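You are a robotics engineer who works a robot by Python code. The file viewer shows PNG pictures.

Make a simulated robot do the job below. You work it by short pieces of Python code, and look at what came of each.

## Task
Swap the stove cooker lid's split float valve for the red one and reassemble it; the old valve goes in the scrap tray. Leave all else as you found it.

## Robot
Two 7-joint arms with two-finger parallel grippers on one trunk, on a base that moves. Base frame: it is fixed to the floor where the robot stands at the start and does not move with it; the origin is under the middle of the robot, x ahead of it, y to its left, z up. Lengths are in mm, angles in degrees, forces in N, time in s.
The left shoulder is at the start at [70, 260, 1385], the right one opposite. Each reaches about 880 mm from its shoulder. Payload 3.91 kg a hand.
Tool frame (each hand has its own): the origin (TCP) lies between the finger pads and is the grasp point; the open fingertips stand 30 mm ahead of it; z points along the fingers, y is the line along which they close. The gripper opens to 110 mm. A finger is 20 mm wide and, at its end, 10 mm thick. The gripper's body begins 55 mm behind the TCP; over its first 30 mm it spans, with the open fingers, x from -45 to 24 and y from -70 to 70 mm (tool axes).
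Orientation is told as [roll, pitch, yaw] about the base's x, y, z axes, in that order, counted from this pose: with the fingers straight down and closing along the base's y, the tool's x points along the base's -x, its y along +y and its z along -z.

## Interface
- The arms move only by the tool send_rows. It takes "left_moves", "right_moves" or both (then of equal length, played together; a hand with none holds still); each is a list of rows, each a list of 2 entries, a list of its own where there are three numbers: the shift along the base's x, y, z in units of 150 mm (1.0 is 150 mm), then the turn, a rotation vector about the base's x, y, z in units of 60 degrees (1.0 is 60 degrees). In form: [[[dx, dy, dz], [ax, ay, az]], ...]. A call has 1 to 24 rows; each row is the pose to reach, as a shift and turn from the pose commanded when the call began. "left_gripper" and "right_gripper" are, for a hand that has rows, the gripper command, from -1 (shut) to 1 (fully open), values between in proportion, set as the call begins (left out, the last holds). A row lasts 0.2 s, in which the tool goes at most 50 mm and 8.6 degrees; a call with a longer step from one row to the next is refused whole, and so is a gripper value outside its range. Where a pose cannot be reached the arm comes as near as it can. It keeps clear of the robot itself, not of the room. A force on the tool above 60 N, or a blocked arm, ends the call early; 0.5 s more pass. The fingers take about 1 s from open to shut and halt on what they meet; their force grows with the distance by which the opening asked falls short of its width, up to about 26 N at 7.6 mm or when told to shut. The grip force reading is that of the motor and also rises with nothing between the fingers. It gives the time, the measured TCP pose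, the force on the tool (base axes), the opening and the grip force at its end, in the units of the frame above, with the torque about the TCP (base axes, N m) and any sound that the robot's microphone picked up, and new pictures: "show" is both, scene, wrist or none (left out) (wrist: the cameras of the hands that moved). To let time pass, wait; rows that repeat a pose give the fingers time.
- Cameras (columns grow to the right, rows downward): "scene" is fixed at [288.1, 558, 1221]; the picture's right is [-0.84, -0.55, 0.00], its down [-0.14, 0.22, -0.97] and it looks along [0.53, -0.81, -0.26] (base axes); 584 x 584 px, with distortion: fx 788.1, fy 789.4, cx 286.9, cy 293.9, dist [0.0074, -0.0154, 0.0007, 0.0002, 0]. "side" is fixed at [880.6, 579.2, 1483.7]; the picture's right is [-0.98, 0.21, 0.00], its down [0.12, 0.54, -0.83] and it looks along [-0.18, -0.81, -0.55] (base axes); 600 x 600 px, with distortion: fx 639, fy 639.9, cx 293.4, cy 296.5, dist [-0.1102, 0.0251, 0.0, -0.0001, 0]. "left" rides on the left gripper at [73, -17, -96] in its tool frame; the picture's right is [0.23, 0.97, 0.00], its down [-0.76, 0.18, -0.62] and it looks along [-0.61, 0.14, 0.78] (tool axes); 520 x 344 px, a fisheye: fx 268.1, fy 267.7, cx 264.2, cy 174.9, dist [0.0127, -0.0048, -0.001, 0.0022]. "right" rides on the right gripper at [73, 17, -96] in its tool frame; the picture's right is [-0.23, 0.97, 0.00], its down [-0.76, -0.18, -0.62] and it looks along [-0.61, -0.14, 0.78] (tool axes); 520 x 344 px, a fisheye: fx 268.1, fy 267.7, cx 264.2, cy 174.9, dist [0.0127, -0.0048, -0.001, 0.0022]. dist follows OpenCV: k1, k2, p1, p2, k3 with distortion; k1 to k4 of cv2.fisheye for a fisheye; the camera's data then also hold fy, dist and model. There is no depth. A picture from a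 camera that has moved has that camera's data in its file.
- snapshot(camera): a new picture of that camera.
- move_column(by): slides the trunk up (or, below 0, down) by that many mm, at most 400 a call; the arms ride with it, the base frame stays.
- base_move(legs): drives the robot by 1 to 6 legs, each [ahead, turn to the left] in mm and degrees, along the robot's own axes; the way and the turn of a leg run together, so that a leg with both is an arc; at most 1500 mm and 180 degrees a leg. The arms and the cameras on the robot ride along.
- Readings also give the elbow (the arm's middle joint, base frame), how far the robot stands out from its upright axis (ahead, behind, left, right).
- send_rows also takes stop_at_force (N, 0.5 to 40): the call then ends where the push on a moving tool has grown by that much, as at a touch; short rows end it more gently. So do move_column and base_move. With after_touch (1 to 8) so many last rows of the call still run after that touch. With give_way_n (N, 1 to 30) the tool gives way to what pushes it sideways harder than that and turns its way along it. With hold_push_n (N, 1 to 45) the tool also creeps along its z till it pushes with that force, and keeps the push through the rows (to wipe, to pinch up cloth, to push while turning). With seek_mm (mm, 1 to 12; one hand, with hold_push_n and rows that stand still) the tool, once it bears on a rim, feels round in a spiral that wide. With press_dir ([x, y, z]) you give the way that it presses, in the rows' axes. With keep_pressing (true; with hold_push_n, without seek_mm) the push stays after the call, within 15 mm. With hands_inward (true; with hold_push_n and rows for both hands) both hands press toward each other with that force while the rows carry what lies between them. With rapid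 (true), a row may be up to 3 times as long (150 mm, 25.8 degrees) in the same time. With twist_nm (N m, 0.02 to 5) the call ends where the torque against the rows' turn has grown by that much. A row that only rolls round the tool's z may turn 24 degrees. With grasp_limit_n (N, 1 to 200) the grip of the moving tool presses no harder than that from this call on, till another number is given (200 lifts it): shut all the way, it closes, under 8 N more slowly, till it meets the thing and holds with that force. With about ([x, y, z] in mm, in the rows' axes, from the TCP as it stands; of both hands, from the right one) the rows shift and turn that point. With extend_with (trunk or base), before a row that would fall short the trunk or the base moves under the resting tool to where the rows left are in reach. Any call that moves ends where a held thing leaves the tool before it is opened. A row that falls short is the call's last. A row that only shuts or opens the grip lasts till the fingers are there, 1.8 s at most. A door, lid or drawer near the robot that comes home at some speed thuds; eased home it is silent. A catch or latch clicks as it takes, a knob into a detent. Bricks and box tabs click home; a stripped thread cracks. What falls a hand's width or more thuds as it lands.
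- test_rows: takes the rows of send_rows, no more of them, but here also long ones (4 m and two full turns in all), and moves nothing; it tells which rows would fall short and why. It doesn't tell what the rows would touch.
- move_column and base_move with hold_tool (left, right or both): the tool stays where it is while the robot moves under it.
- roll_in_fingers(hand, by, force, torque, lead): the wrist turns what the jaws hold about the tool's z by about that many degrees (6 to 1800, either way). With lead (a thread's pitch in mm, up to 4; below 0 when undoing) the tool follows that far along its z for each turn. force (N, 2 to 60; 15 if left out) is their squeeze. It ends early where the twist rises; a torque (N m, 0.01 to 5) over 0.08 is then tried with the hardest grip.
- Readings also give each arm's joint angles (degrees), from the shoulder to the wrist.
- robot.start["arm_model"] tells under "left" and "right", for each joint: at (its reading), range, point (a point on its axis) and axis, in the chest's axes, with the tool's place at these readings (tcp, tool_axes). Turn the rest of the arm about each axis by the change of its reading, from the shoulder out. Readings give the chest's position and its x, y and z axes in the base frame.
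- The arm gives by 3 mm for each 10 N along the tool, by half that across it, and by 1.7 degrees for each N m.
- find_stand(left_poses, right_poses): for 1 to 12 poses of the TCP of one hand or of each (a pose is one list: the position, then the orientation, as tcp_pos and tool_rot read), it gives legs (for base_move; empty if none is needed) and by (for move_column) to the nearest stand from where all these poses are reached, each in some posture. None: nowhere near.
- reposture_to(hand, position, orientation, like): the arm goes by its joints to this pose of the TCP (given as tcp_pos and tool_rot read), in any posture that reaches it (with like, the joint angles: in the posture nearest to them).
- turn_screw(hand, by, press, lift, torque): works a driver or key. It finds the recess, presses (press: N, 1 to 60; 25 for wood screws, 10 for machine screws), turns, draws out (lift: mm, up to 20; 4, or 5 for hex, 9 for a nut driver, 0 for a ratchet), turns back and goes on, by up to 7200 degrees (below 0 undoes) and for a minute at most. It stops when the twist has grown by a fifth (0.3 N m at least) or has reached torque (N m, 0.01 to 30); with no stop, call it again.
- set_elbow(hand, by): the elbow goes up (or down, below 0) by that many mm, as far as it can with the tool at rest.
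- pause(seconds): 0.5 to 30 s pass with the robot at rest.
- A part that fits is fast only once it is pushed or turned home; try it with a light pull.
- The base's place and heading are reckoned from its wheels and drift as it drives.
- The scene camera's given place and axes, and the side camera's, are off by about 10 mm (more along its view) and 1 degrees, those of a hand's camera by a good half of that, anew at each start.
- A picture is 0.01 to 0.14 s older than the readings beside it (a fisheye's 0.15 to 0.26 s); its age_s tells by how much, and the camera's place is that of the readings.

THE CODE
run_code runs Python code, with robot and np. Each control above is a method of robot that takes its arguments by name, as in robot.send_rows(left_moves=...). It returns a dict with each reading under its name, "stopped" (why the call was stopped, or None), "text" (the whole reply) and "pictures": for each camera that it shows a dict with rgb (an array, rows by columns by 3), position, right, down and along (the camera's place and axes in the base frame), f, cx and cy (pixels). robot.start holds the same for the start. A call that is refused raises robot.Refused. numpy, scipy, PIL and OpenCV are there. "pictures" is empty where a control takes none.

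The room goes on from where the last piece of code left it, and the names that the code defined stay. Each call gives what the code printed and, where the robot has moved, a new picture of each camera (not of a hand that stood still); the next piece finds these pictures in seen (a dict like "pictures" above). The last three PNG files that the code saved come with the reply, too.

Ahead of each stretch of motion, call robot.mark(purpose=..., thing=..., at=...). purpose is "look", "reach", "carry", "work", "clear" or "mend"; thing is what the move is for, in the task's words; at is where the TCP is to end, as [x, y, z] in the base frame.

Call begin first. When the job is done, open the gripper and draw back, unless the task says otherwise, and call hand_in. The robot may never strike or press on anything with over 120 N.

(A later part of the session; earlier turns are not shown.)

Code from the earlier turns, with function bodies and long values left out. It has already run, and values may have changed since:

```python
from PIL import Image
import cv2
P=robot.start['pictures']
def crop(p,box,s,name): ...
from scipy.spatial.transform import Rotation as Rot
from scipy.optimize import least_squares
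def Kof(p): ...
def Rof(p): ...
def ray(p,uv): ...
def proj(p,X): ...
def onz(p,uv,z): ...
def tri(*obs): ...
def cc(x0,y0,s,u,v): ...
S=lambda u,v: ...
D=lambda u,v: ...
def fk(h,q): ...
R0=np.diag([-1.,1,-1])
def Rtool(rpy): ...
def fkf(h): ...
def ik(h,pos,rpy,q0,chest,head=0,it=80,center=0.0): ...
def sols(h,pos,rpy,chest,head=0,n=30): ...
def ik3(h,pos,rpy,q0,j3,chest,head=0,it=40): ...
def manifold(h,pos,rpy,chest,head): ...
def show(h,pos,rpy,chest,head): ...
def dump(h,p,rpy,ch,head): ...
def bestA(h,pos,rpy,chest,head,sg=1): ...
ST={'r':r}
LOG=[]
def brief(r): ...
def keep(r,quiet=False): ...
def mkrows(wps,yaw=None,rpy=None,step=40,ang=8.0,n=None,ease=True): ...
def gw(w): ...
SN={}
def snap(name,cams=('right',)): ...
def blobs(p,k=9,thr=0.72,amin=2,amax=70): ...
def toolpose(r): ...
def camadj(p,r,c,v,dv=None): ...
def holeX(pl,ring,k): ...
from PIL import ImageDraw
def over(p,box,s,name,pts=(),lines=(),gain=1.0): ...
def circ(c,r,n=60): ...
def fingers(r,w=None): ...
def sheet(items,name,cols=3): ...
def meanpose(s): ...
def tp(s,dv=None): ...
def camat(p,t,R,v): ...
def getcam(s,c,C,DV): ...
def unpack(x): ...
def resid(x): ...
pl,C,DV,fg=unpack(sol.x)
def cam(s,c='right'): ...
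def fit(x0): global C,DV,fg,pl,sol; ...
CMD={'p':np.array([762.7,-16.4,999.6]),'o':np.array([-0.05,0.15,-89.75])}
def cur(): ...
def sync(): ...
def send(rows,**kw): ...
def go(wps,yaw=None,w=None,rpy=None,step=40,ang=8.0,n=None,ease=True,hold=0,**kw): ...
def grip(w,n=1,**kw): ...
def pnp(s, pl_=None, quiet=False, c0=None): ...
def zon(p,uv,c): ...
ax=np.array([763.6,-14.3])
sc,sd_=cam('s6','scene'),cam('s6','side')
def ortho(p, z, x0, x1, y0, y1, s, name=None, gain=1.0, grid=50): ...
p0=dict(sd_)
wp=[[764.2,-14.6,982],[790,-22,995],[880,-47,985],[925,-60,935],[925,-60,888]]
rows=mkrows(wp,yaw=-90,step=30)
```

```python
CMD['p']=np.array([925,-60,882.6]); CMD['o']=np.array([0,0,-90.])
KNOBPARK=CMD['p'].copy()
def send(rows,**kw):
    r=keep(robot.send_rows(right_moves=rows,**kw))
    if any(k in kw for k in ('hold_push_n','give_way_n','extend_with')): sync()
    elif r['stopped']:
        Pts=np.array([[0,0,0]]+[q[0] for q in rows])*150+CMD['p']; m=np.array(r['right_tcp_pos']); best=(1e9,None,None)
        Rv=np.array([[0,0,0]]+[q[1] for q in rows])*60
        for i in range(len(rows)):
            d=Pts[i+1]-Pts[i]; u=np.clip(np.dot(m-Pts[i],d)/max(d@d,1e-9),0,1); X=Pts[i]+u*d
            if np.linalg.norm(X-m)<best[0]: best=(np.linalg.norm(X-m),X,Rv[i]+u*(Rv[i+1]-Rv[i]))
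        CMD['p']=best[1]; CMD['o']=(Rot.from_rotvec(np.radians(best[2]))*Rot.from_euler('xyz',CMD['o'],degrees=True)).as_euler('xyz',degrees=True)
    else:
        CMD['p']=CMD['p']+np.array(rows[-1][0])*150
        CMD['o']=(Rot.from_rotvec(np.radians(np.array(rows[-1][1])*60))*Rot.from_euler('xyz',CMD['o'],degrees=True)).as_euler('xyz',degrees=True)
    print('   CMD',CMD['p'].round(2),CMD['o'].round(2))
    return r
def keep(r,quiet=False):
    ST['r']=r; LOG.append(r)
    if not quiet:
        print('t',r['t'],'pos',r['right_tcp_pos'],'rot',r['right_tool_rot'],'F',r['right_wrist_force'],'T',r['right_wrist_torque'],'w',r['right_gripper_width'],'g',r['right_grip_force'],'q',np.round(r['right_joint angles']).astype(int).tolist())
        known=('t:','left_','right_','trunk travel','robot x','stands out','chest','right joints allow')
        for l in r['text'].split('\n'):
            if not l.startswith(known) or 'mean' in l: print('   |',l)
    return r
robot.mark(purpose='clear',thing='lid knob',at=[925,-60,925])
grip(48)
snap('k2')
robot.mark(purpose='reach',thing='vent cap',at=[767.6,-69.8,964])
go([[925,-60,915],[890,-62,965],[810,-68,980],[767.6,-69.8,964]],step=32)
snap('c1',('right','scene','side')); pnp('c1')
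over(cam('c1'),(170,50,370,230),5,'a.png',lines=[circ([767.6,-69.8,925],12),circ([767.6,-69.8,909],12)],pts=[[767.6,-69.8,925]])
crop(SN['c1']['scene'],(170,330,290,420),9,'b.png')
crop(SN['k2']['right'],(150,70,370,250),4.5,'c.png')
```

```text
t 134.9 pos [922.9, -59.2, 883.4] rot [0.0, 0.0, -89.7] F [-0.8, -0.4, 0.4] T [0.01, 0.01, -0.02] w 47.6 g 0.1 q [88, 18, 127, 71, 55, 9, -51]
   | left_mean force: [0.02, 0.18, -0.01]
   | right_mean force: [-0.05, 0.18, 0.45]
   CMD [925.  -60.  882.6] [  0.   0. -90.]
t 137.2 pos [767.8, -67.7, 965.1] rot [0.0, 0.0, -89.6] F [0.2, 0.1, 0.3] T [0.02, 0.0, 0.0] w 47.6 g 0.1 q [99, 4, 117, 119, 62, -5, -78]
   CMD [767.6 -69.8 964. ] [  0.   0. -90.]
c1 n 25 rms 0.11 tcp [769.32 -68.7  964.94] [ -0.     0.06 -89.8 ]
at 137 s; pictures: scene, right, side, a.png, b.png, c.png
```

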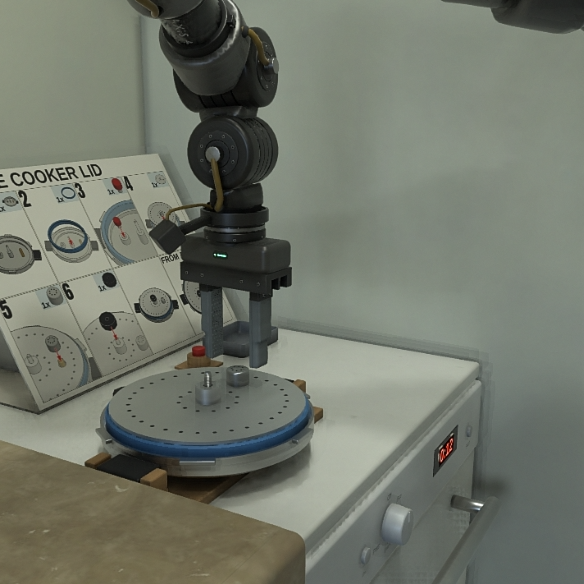

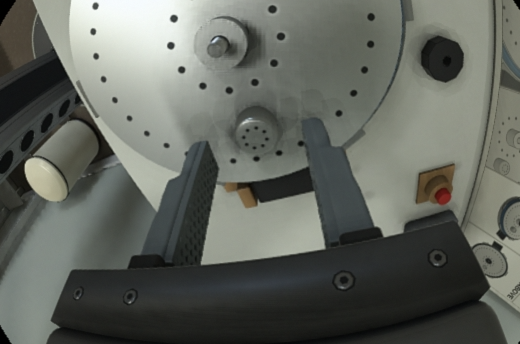

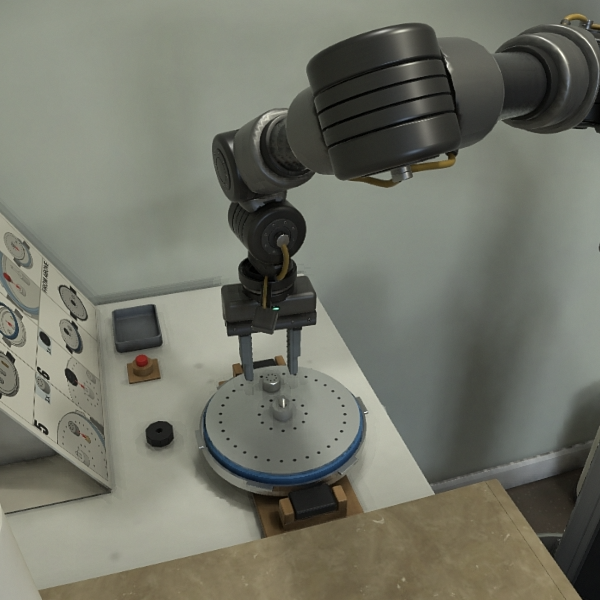

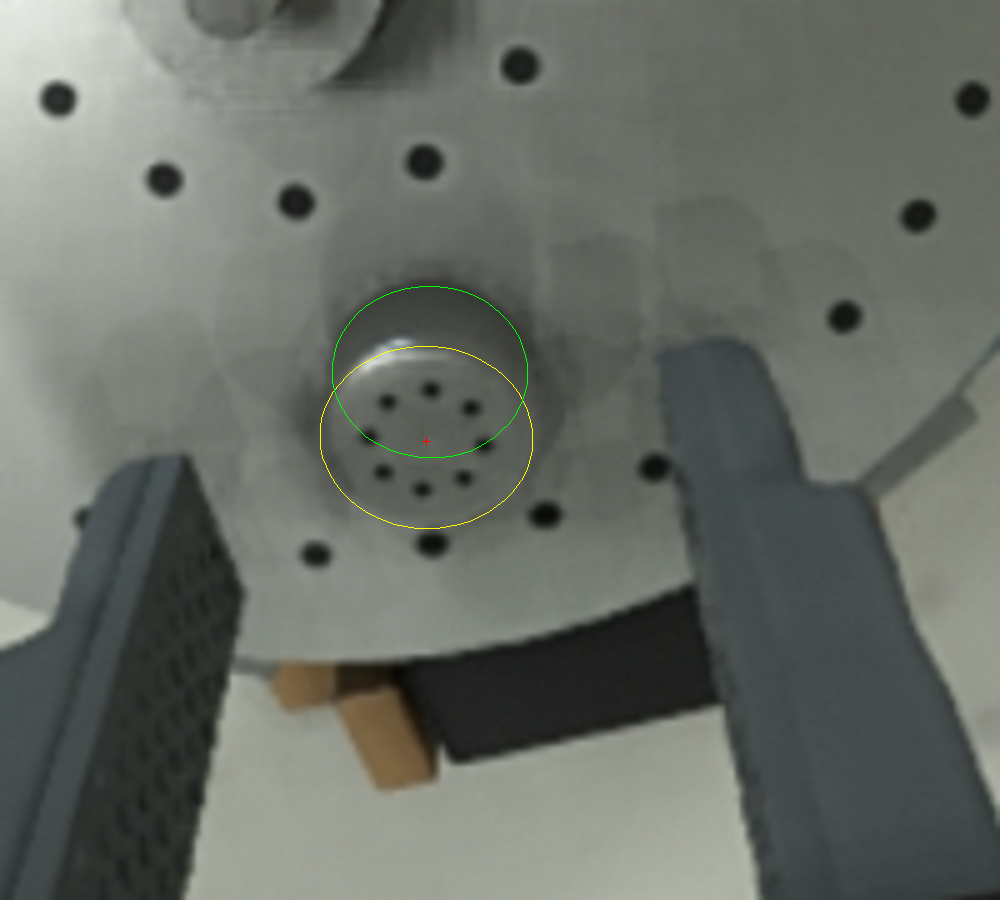

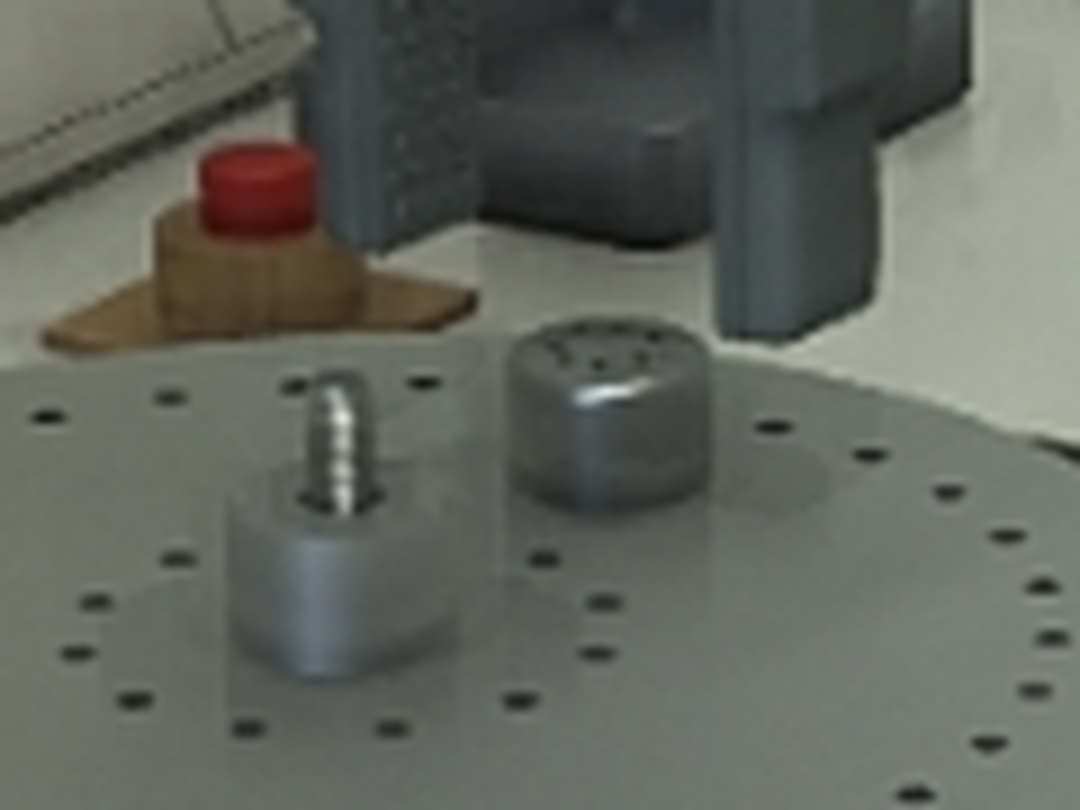

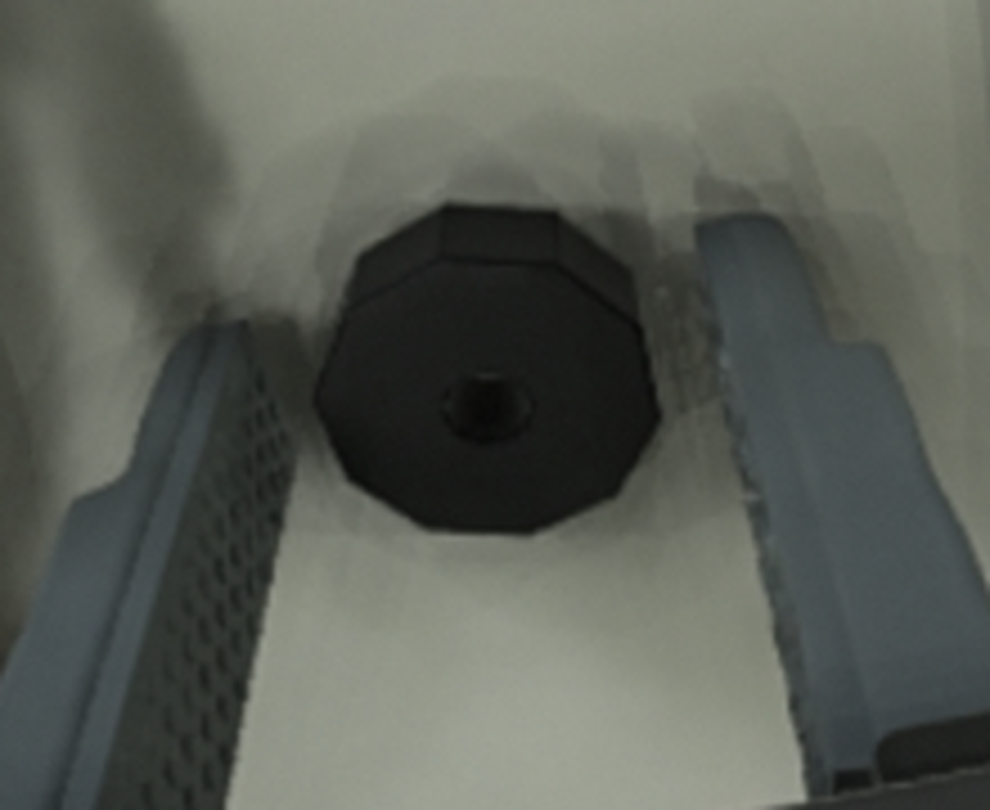

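```python
def vsync(s):
    t,R=tp(s,DV[s]); CMD['p']=t.copy(); CMD['o']=Rot.from_matrix(R@R0.T).as_euler('xyz',degrees=True)
vsync('c1')
robot.mark(purpose='reach',thing='vent cap',at=[767.6,-69.8,942])
go([[767.6,-69.8,942]],yaw=-90,w=33,n=3)
snap('c2',('right','scene')); pnp('c2')
def fingers(s,w=None):
    t,R=tp(s,DV.get(s)); w=SN[s]['r']['right_gripper_width'] if w is None else w; L=[]
    for sg in (1,-1):
        y=sg*(w/2+fg[1]); a=fg[0]
        P_=np.array([[a,y,-20],[a,y,30],[-a,y,30],[-a,y,-20]],float); P_=np.concatenate([np.linspace(P_[i],P_[i+1],6) for i in range(len(P_)-1)])
        L.append(t+P_@R.T)
    return L
over(cam('c2'),(190,90,330,210),7,'a.png',lines=[circ([767.6,-69.8,925],12),circ([767.6,-69.8,909],12)]+fingers('c2'),pts=[[767.6,-69.8,925]])
crop(SN['c2']['scene'],(170,330,290,420),9,'b.png')
```

```text
t 138.2 pos [765.1, -68.4, 941.0] rot [-0.1, 0.1, -90.0] F [-0.2, 0.1, -0.7] T [-0.01, 0.03, 0.01] w 32.6 g 0.0 q [96, 4, 119, 117, 62, -8, -76]
   CMD [767.6 -69.8 942. ] [  0.   0. -90.]
c2 n 23 rms 0.1 tcp [766.02 -70.61 941.97] [ -0.13   0.15 -90.26]
at 138 s; pictures: scene, right, side, a.png, b.png
```

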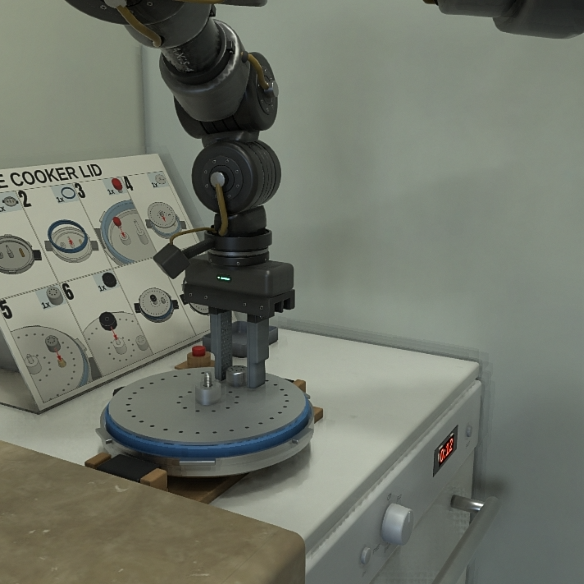

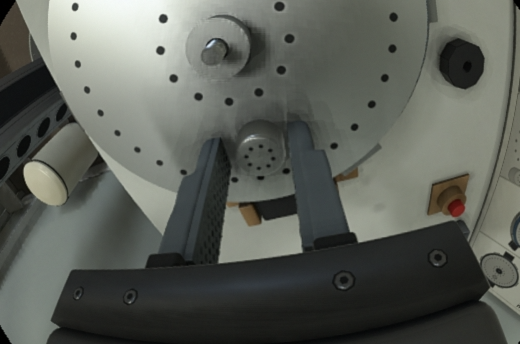

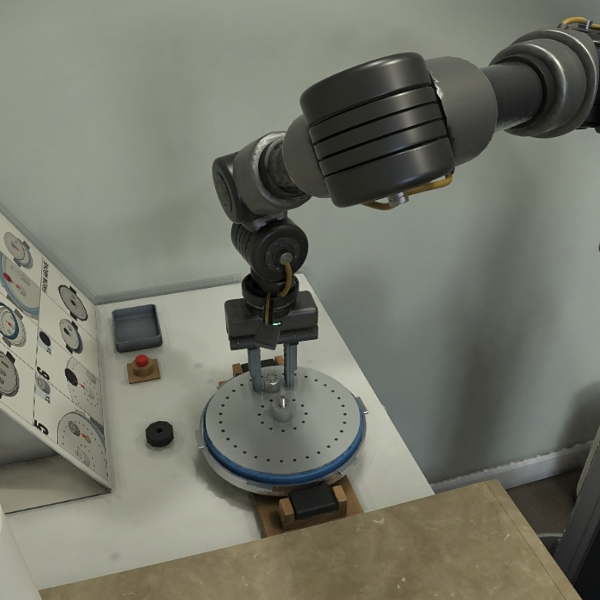

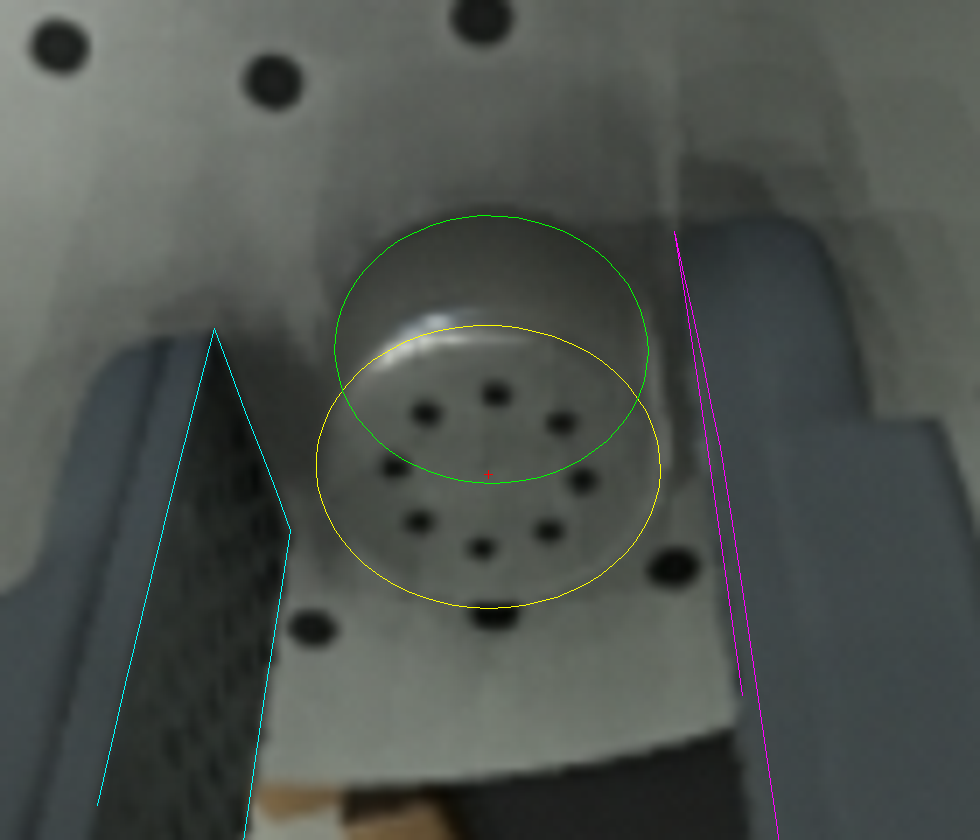

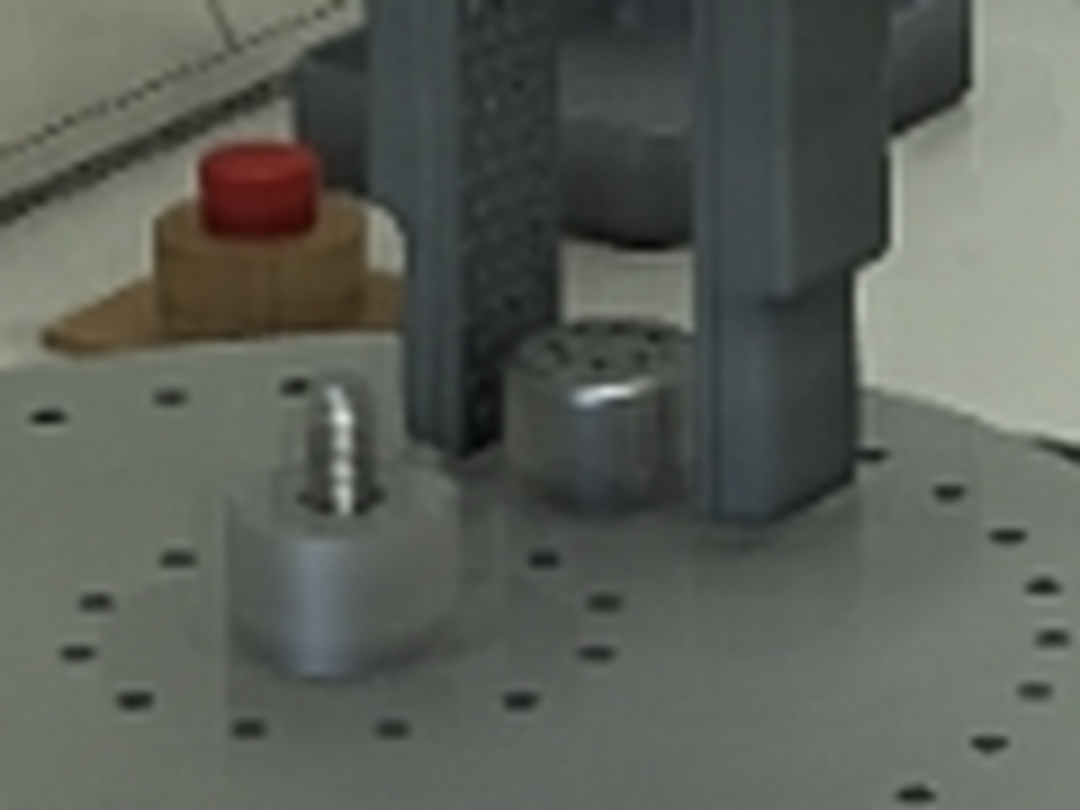

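```python
CMD['p']=np.array([766.0,-70.7,942.0]); CMD['o']=np.array([-0.05,0.05,-90.2])
go([[767.6,-69.8,942]],yaw=-90,n=1)
grip(0)
snap('c3'); pnp('c3')
robot.mark(purpose='work',thing='vent cap (pull off)',at=[767.6,-69.8,962])
go([[767.6,-69.8,962]],n=10,ease=False,stop_at_force=12)
snap('c4',('right','scene','side')); pnp('c4')
crop(SN['c4']['right'],(170,50,370,230),5,'a.png')
crop(SN['c4']['scene'],(170,330,290,420),9,'b.png')
```

```text
t 138.8 pos [766.9, -67.6, 942.1] rot [-0.1, 0.1, -90.0] F [0.5, 0.4, 0.0] T [0.01, 0.0, 0.01] w 32.6 g 0.1 q [96, 4, 119, 117, 62, -8, -76]
   CMD [767.6 -69.8 942. ] [  0.   0. -90.]
t 139.6 pos [767.2, -67.4, 941.8] rot [0.2, -0.3, -90.0] F [2.0, 0.3, 0.2] T [0.03, -0.04, 0.01] w 23.7 g 25.9 q [96, 4, 119, 117, 61, -8, -76]
   | left_mean force: [0.02, 0.33, 0.29]
   | right_mean force: [0.53, 0.25, 0.38]
   CMD [767.6 -69.8 942. ] [  0.   0. -90.]
c3 n 24 rms 0.1 tcp [767.53 -69.02 941.11] [  0.2   -0.25 -90.19]
t 142.1 pos [766.2, -67.3, 962.5] rot [0.2, -0.3, -90.0] F [-0.9, 0.4, -0.9] T [0.01, 0.0, 0.03] w 23.7 g 26.0 q [97, 4, 118, 119, 61, -7, -77]
   | heard: pop
   CMD [767.6 -69.8 962. ] [  0.   0. -90.]
c4 n 23 rms 0.06 tcp [766.66 -69.35 961.41] [  0.22  -0.34 -90.07]
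at 142 s; pictures: scene, right, side, a.png, b.png
```

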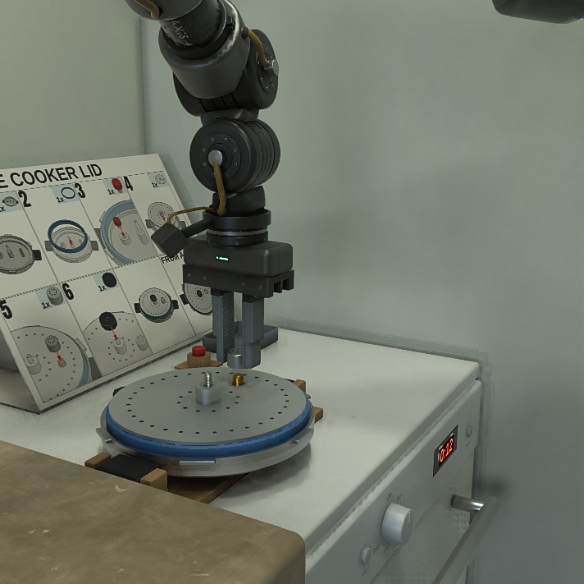

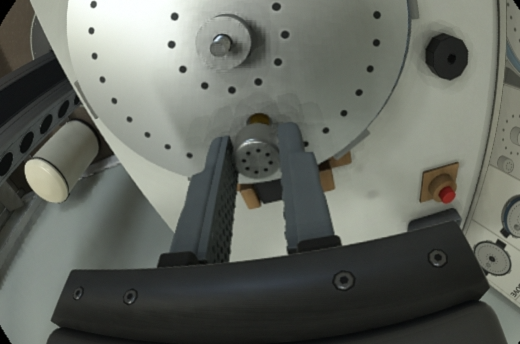

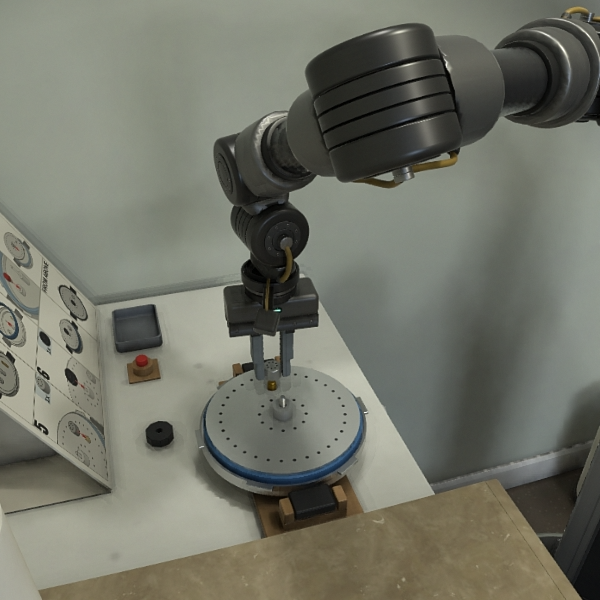

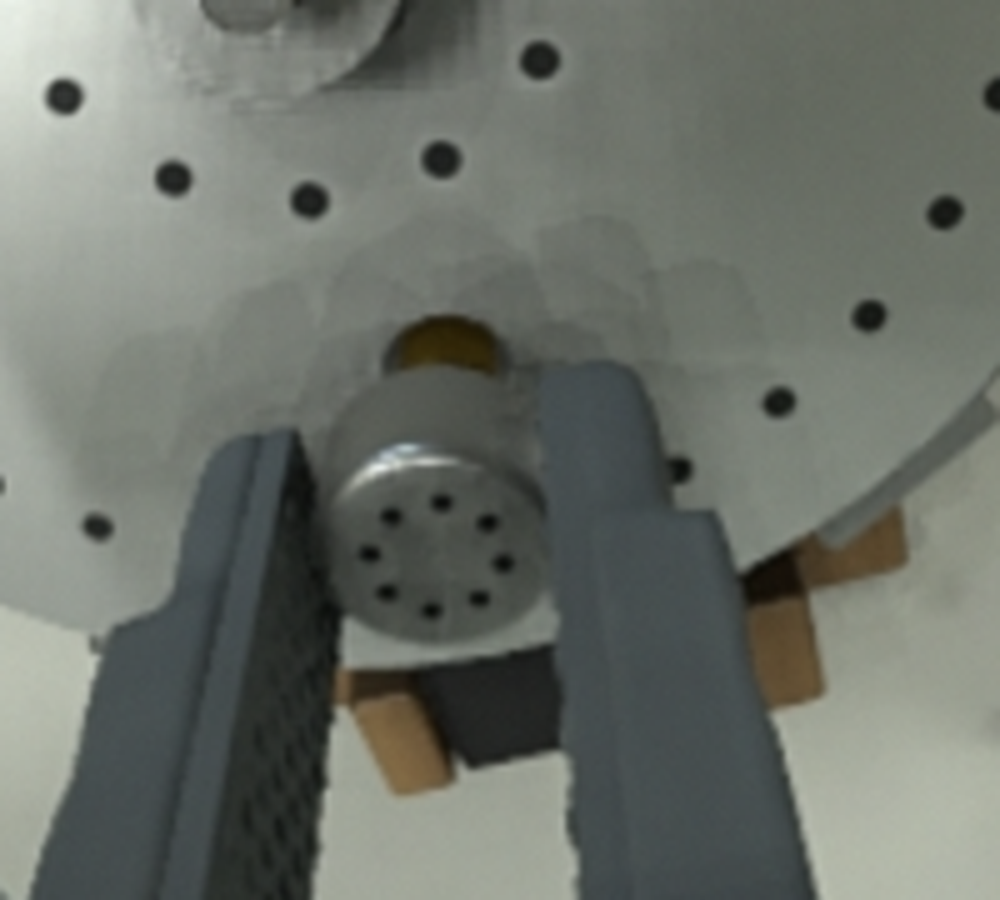

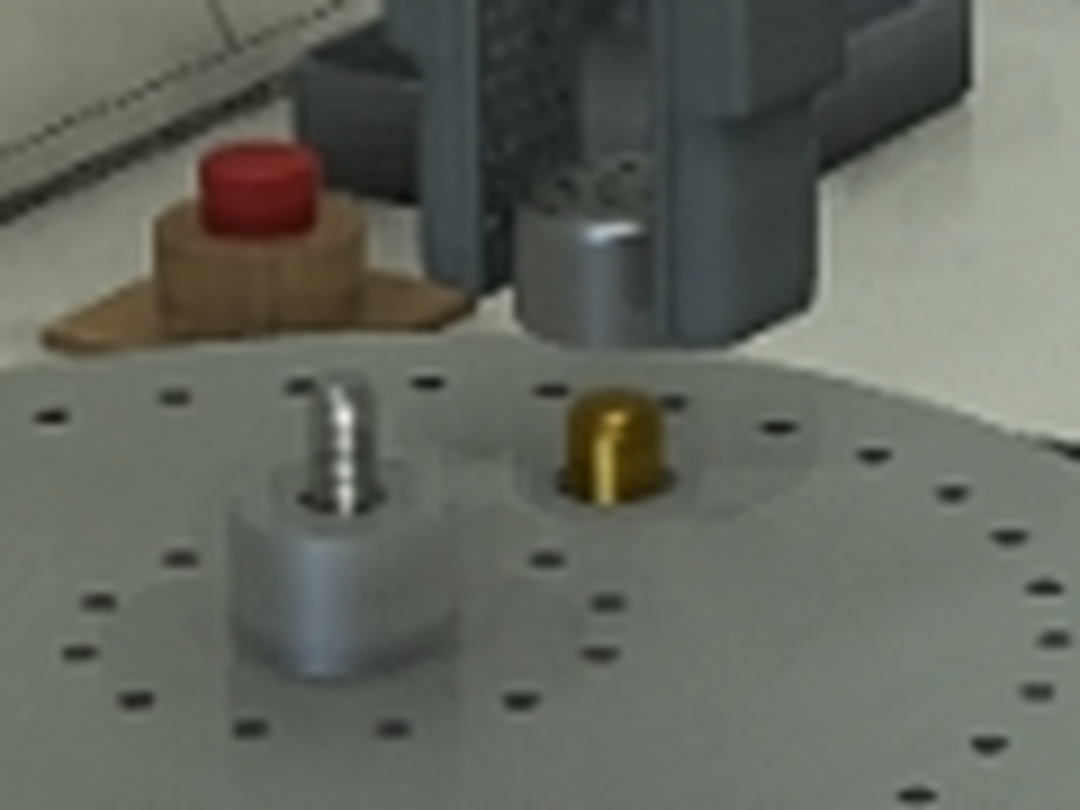

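```python
robot.mark(purpose='carry',thing='vent cap',at=[915,-130,882.5])
go([[800,-83,972],[880,-115,965],[915,-130,925],[915,-130,888]],step=30)
go([[915,-130,878]],n=5,ease=False,stop_at_force=2.5)
snap('c5',('right','scene','side'))
CAPPARK=CMD['p'].copy()
crop(SN['c5']['right'],(170,50,370,230),5,'a.png')
```

```text
t 144.7 pos [913.8, -128.5, 889.7] rot [0.2, -0.3, -90.0] F [-0.1, 0.6, 0.6] T [0.01, 0.01, -0.03] w 23.7 g 26.2 q [86, 24, 125, 72, 57, 6, -57]
   CMD [ 915. -130.  888.] [  0.   0. -90.]
t 146.3 pos [914.5, -129.4, 881.5] rot [0.2, -0.3, -90.0] F [1.0, 0.6, 0.2] T [0.01, -0.03, -0.02] w 23.7 g 26.2 q [85, 24, 125, 71, 57, 6, -56]
   | stopped in row 5 (right hand): the force on the tool changed by as much as was asked; the commanded pose now lies on the row's line, as far along as the tool got
   CMD [ 915.  -130.   881.5] [  0.   0. -90.]
at 146 s; pictures: scene, right, side, a.png
```

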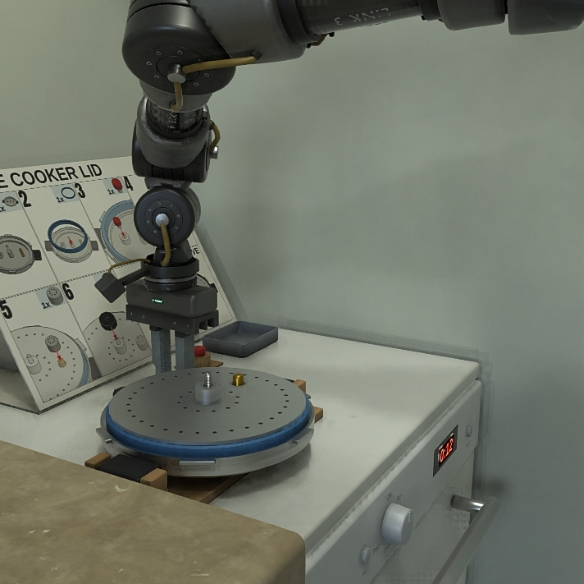

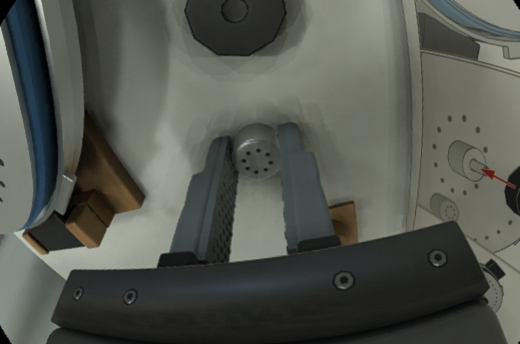

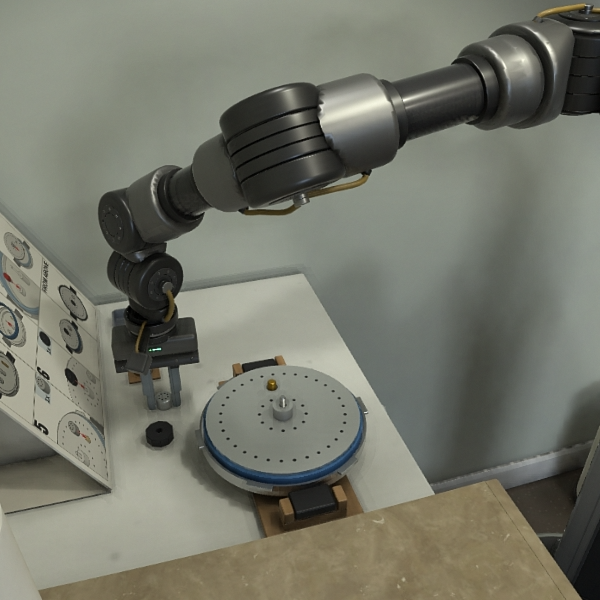

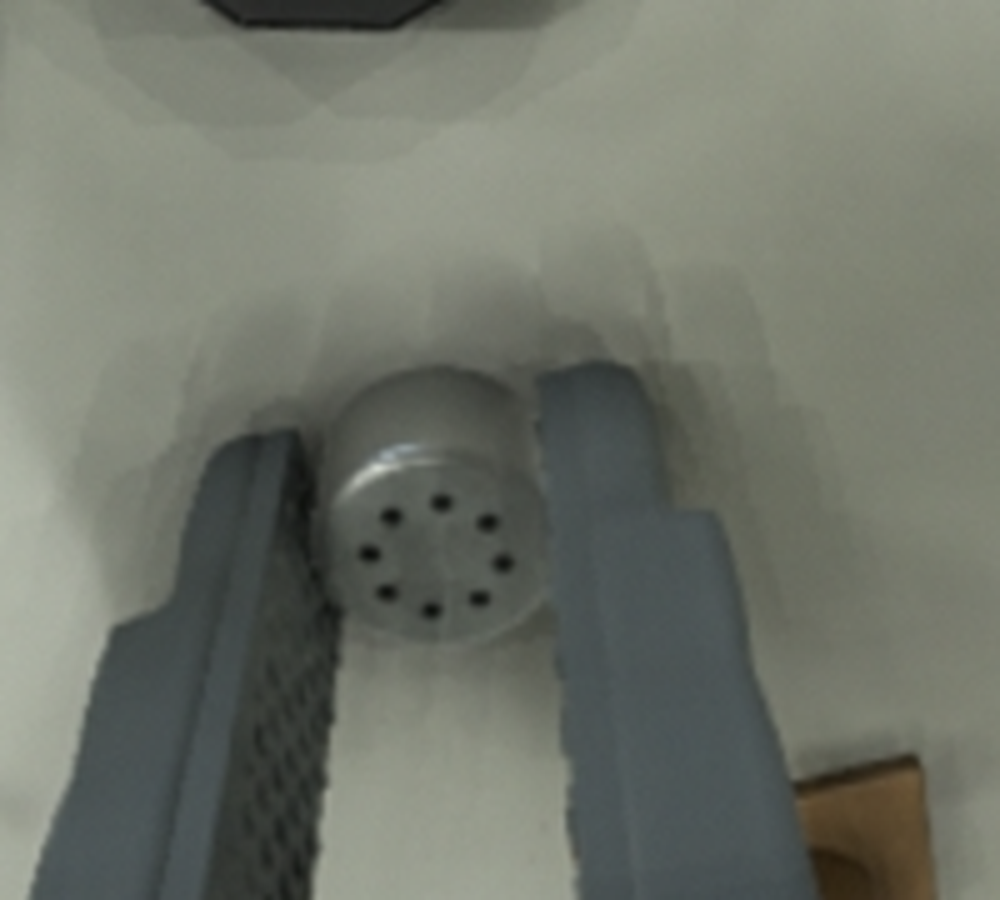

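```python
KK=[(0,k) for k in range(32)]+[(1,k) for k in range(12)]
def plateX(v):
    # v: x,y,z,yaw,tiltx,tilty
    X=holeX(np.r_[0,0,0,pl[3],pl[4],pl[5]+v[3],pl[6]+v[3]],[k[0] for k in KK],[k[1] for k in KK])
    return X@Rot.from_rotvec(np.radians([v[4],v[5],0])).as_matrix().T+v[:3]
def fitplate(cams,v0,thrs=(3,1.5,0.8),sig=(5,5,5,3,2,2),quiet=False):
    v0=np.array(v0,float); v=v0.copy(); B=[blobs(p,k=13 if p['model']=='fisheye' else 11,amax=90) for p in cams]
    for thr in thrs:
        M=[]
        for p,b in zip(cams,B):
            dd=np.linalg.norm(proj(p,plateX(v))[:,None]-b[None],axis=2); m=dd.min(1)<thr; M.append((m,b[dd.argmin(1)[m]]))
        f=least_squares(lambda v:np.concatenate([((np.atleast_2d(proj(p,plateX(v)[m]))-b)/.15).ravel() for p,(m,b) in zip(cams,M) if m.any()]+[(v-v0)/sig]),v,loss='soft_l1'); v=f.x
    if not quiet: print('plate',v.round(2),'n',[int(m.sum()) for m,_ in M],'rms',round(np.sqrt(np.mean(f.fun[:-6]**2))*.15,2))
    return v
PV0=np.r_[pl[:3],0,0,0]
fitplate([cam('c1','scene'),cam('c1','side')],PV0)
PV1=fitplate([cam('c5','scene'),cam('c5','side')],PV0)
pl1=pl.copy(); pl1[:3]=PV1[:3]; pl1[5:7]+=PV1[3]
robot.mark(purpose='clear',thing='vent cap',at=[915,-130,915])
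grip(38)
snap('c6')
robot.mark(purpose='reach',thing='cover plate',at=[PV1[0],PV1[1],940.5])
go([[915,-130,915],[880,-105,965],[800,-42,985],[PV1[0],PV1[1],975],[PV1[0],PV1[1],958]],step=32)
snap('p1',('right','scene','side')); pnp('p1',pl1)
c=PV1[:2]
over(cam('p1'),(170,60,370,240),5,'a.png',lines=[circ([*c,924.5],13),circ([*c,908.6],13),circ([*c,937.5],3),circ([767.4,-69.8,908.6],7)]+fingers('p1'))
crop(SN['c5']['scene'],(185,355,265,410),13,'b.png')
crop(SN['c5']['side'],(250,365,310,430),14,'c.png')
```

```text
plate [763.91 -14.57 908.58   0.08   0.02  -0.  ] n [39, 41] rms 0.07
plate [763.72 -14.74 908.56  -0.15   0.01   0.02] n [40, 43] rms 0.08
t 146.9 pos [913.7, -129.5, 882.0] rot [0.2, -0.3, -90.0] F [-0.2, 0.0, -0.1] T [0.01, 0.01, 0.01] w 37.4 g 0.0 q [85, 24, 125, 71, 57, 6, -56]
   | left_mean force: [0.0, 0.1, 0.18]
   | right_mean force: [0.07, -0.03, 0.46]
   CMD [ 915.  -130.   881.5] [  0.   0. -90.]
t 149.7 pos [762.9, -12.7, 957.6] rot [0.2, -0.3, -90.0] F [-0.2, -0.1, -0.2] T [0.0, -0.01, -0.04] w 37.4 g 0.1 q [96, -4, 120, 117, 60, -8, -67]
   CMD [763.72 -14.74 958.  ] [  0.   0. -90.]
p1 n 30 rms 0.09 tcp [763.61 -13.24 955.99] [  0.17  -0.3  -90.22]
at 150 s; pictures: scene, right, side, a.png, b.png, c.png
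```

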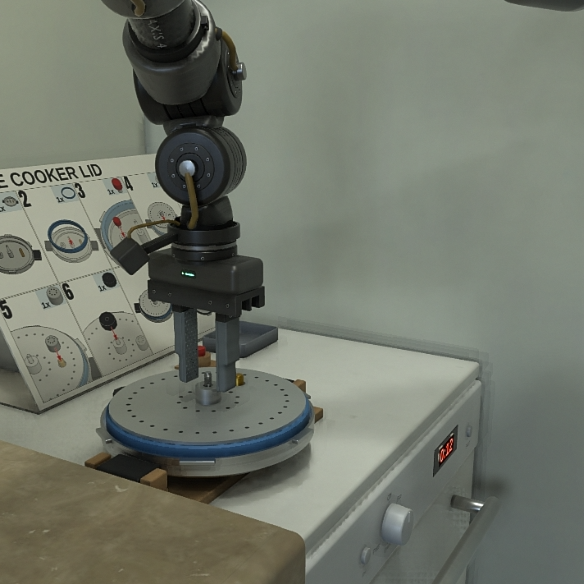

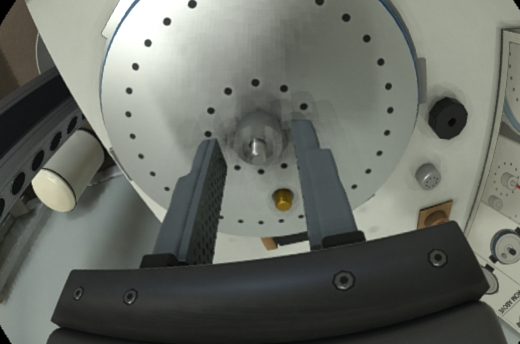

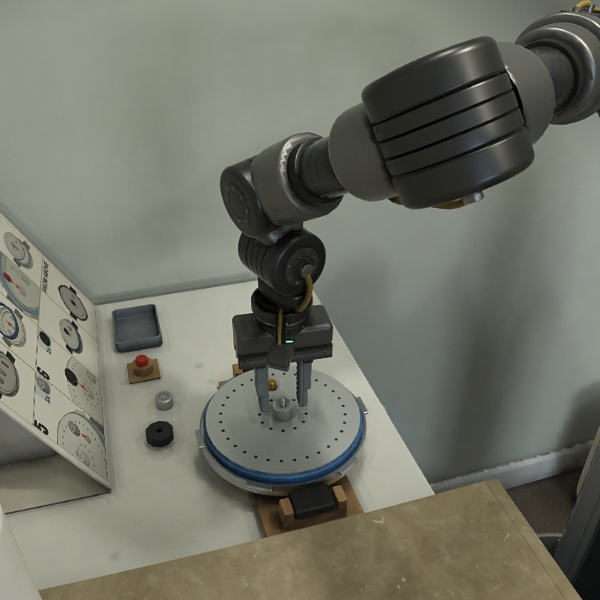

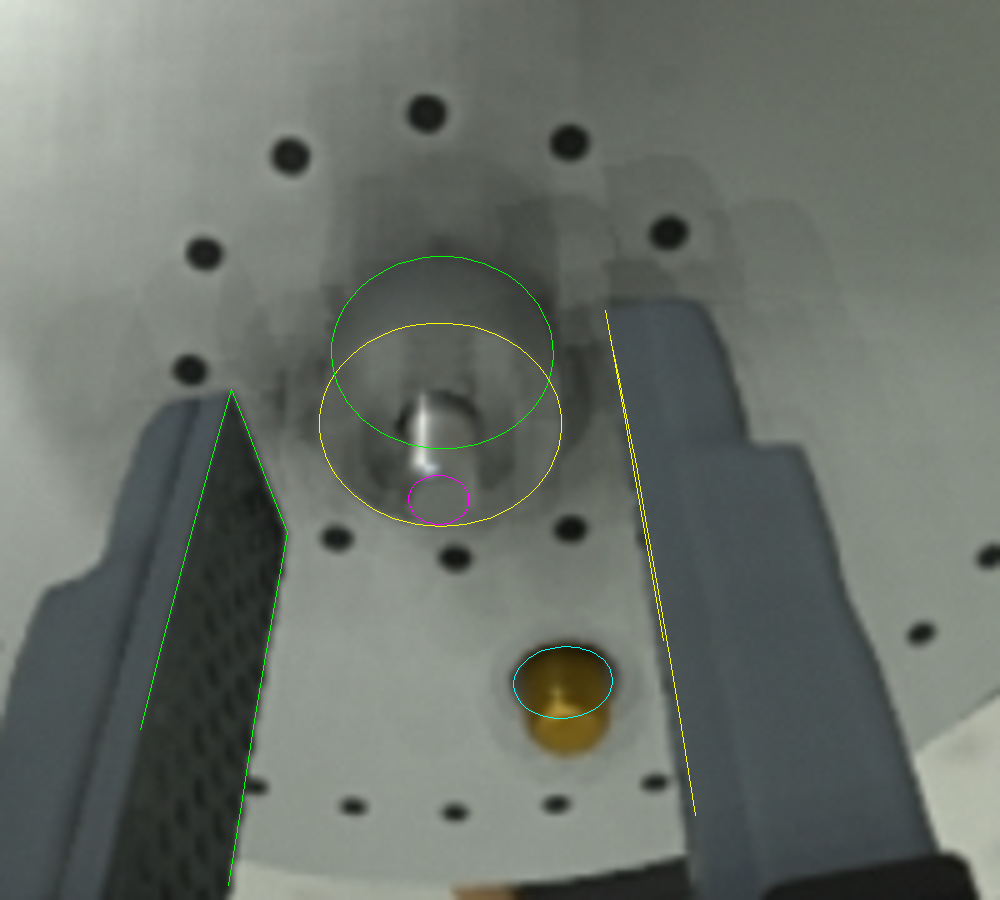

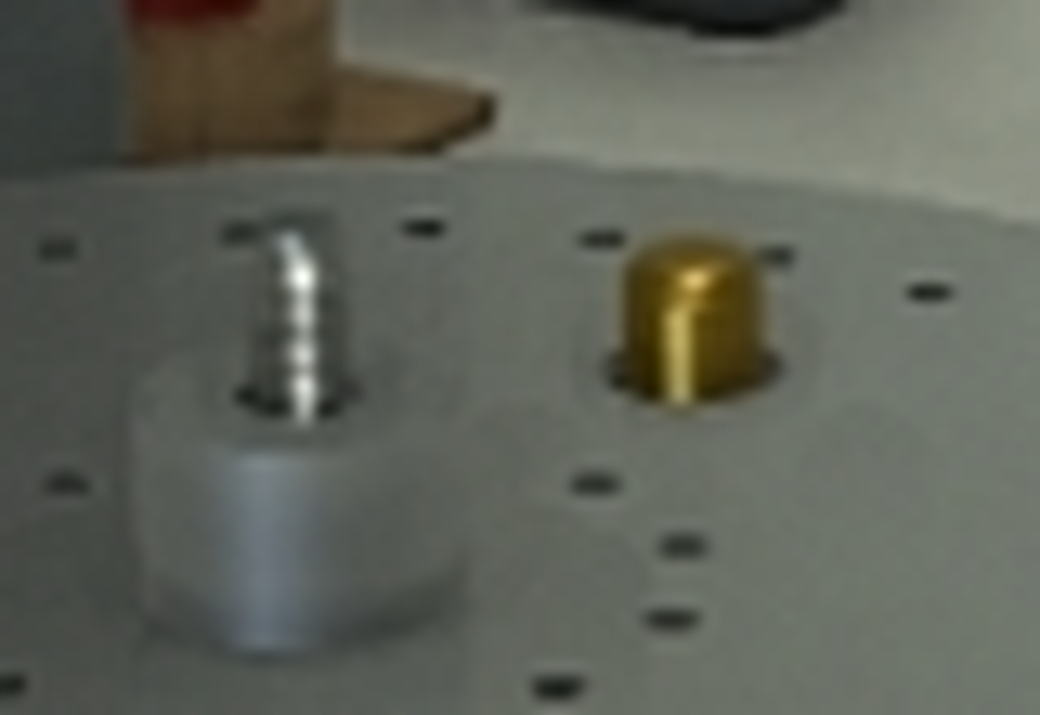

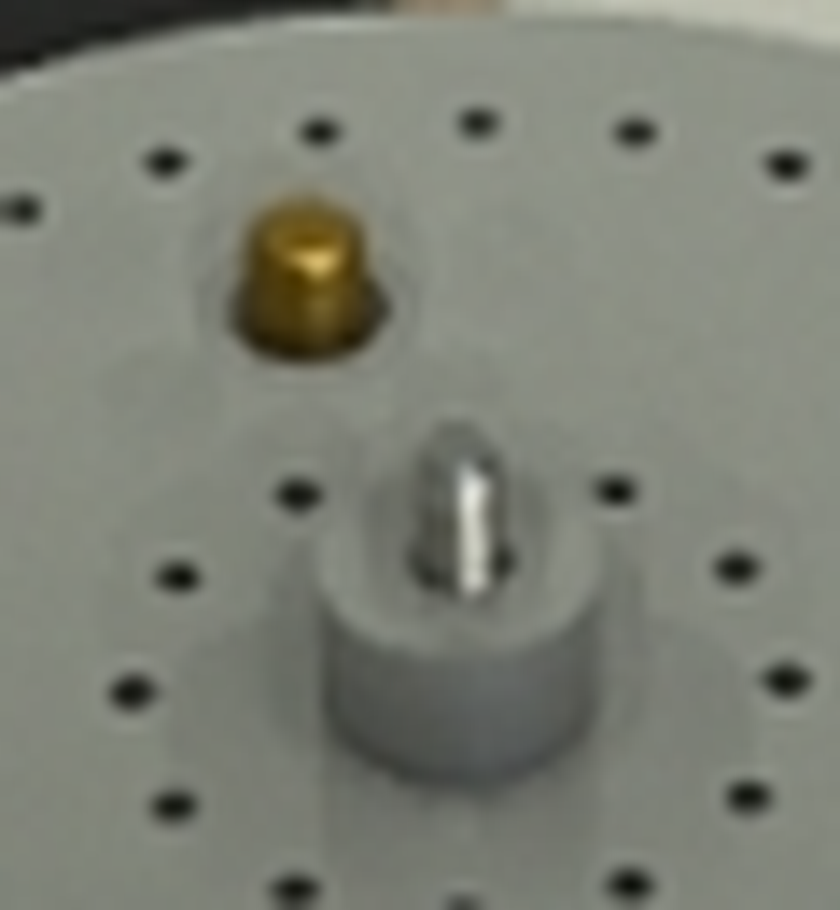

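```python
CMD['p']=np.array([763.6,-13.5,956.3]); CMD['o']=np.array([0.18,-0.3,-90.15])
go([[PV1[0],PV1[1],941]],yaw=-90,n=3,w=34)
snap('p2',('right','scene')); pnp('p2',pl1)
crop(SN['p2']['scene'],(170,330,290,420),9,'b.png')
```

```text
t 150.5 pos [762.0, -13.5, 942.4] rot [-0.2, 0.0, -89.5] F [-0.2, 0.1, 0.0] T [0.0, 0.01, 0.0] w 33.6 g 0.1 q [94, -3, 121, 115, 60, -9, -67]
   CMD [763.72 -14.74 941.  ] [  0.   0. -90.]
p2 n 29 rms 0.12 tcp [763.28 -15.27 945.2 ] [ -0.11   0.1  -90.21]
at 151 s; pictures: scene, right, side, b.png
```

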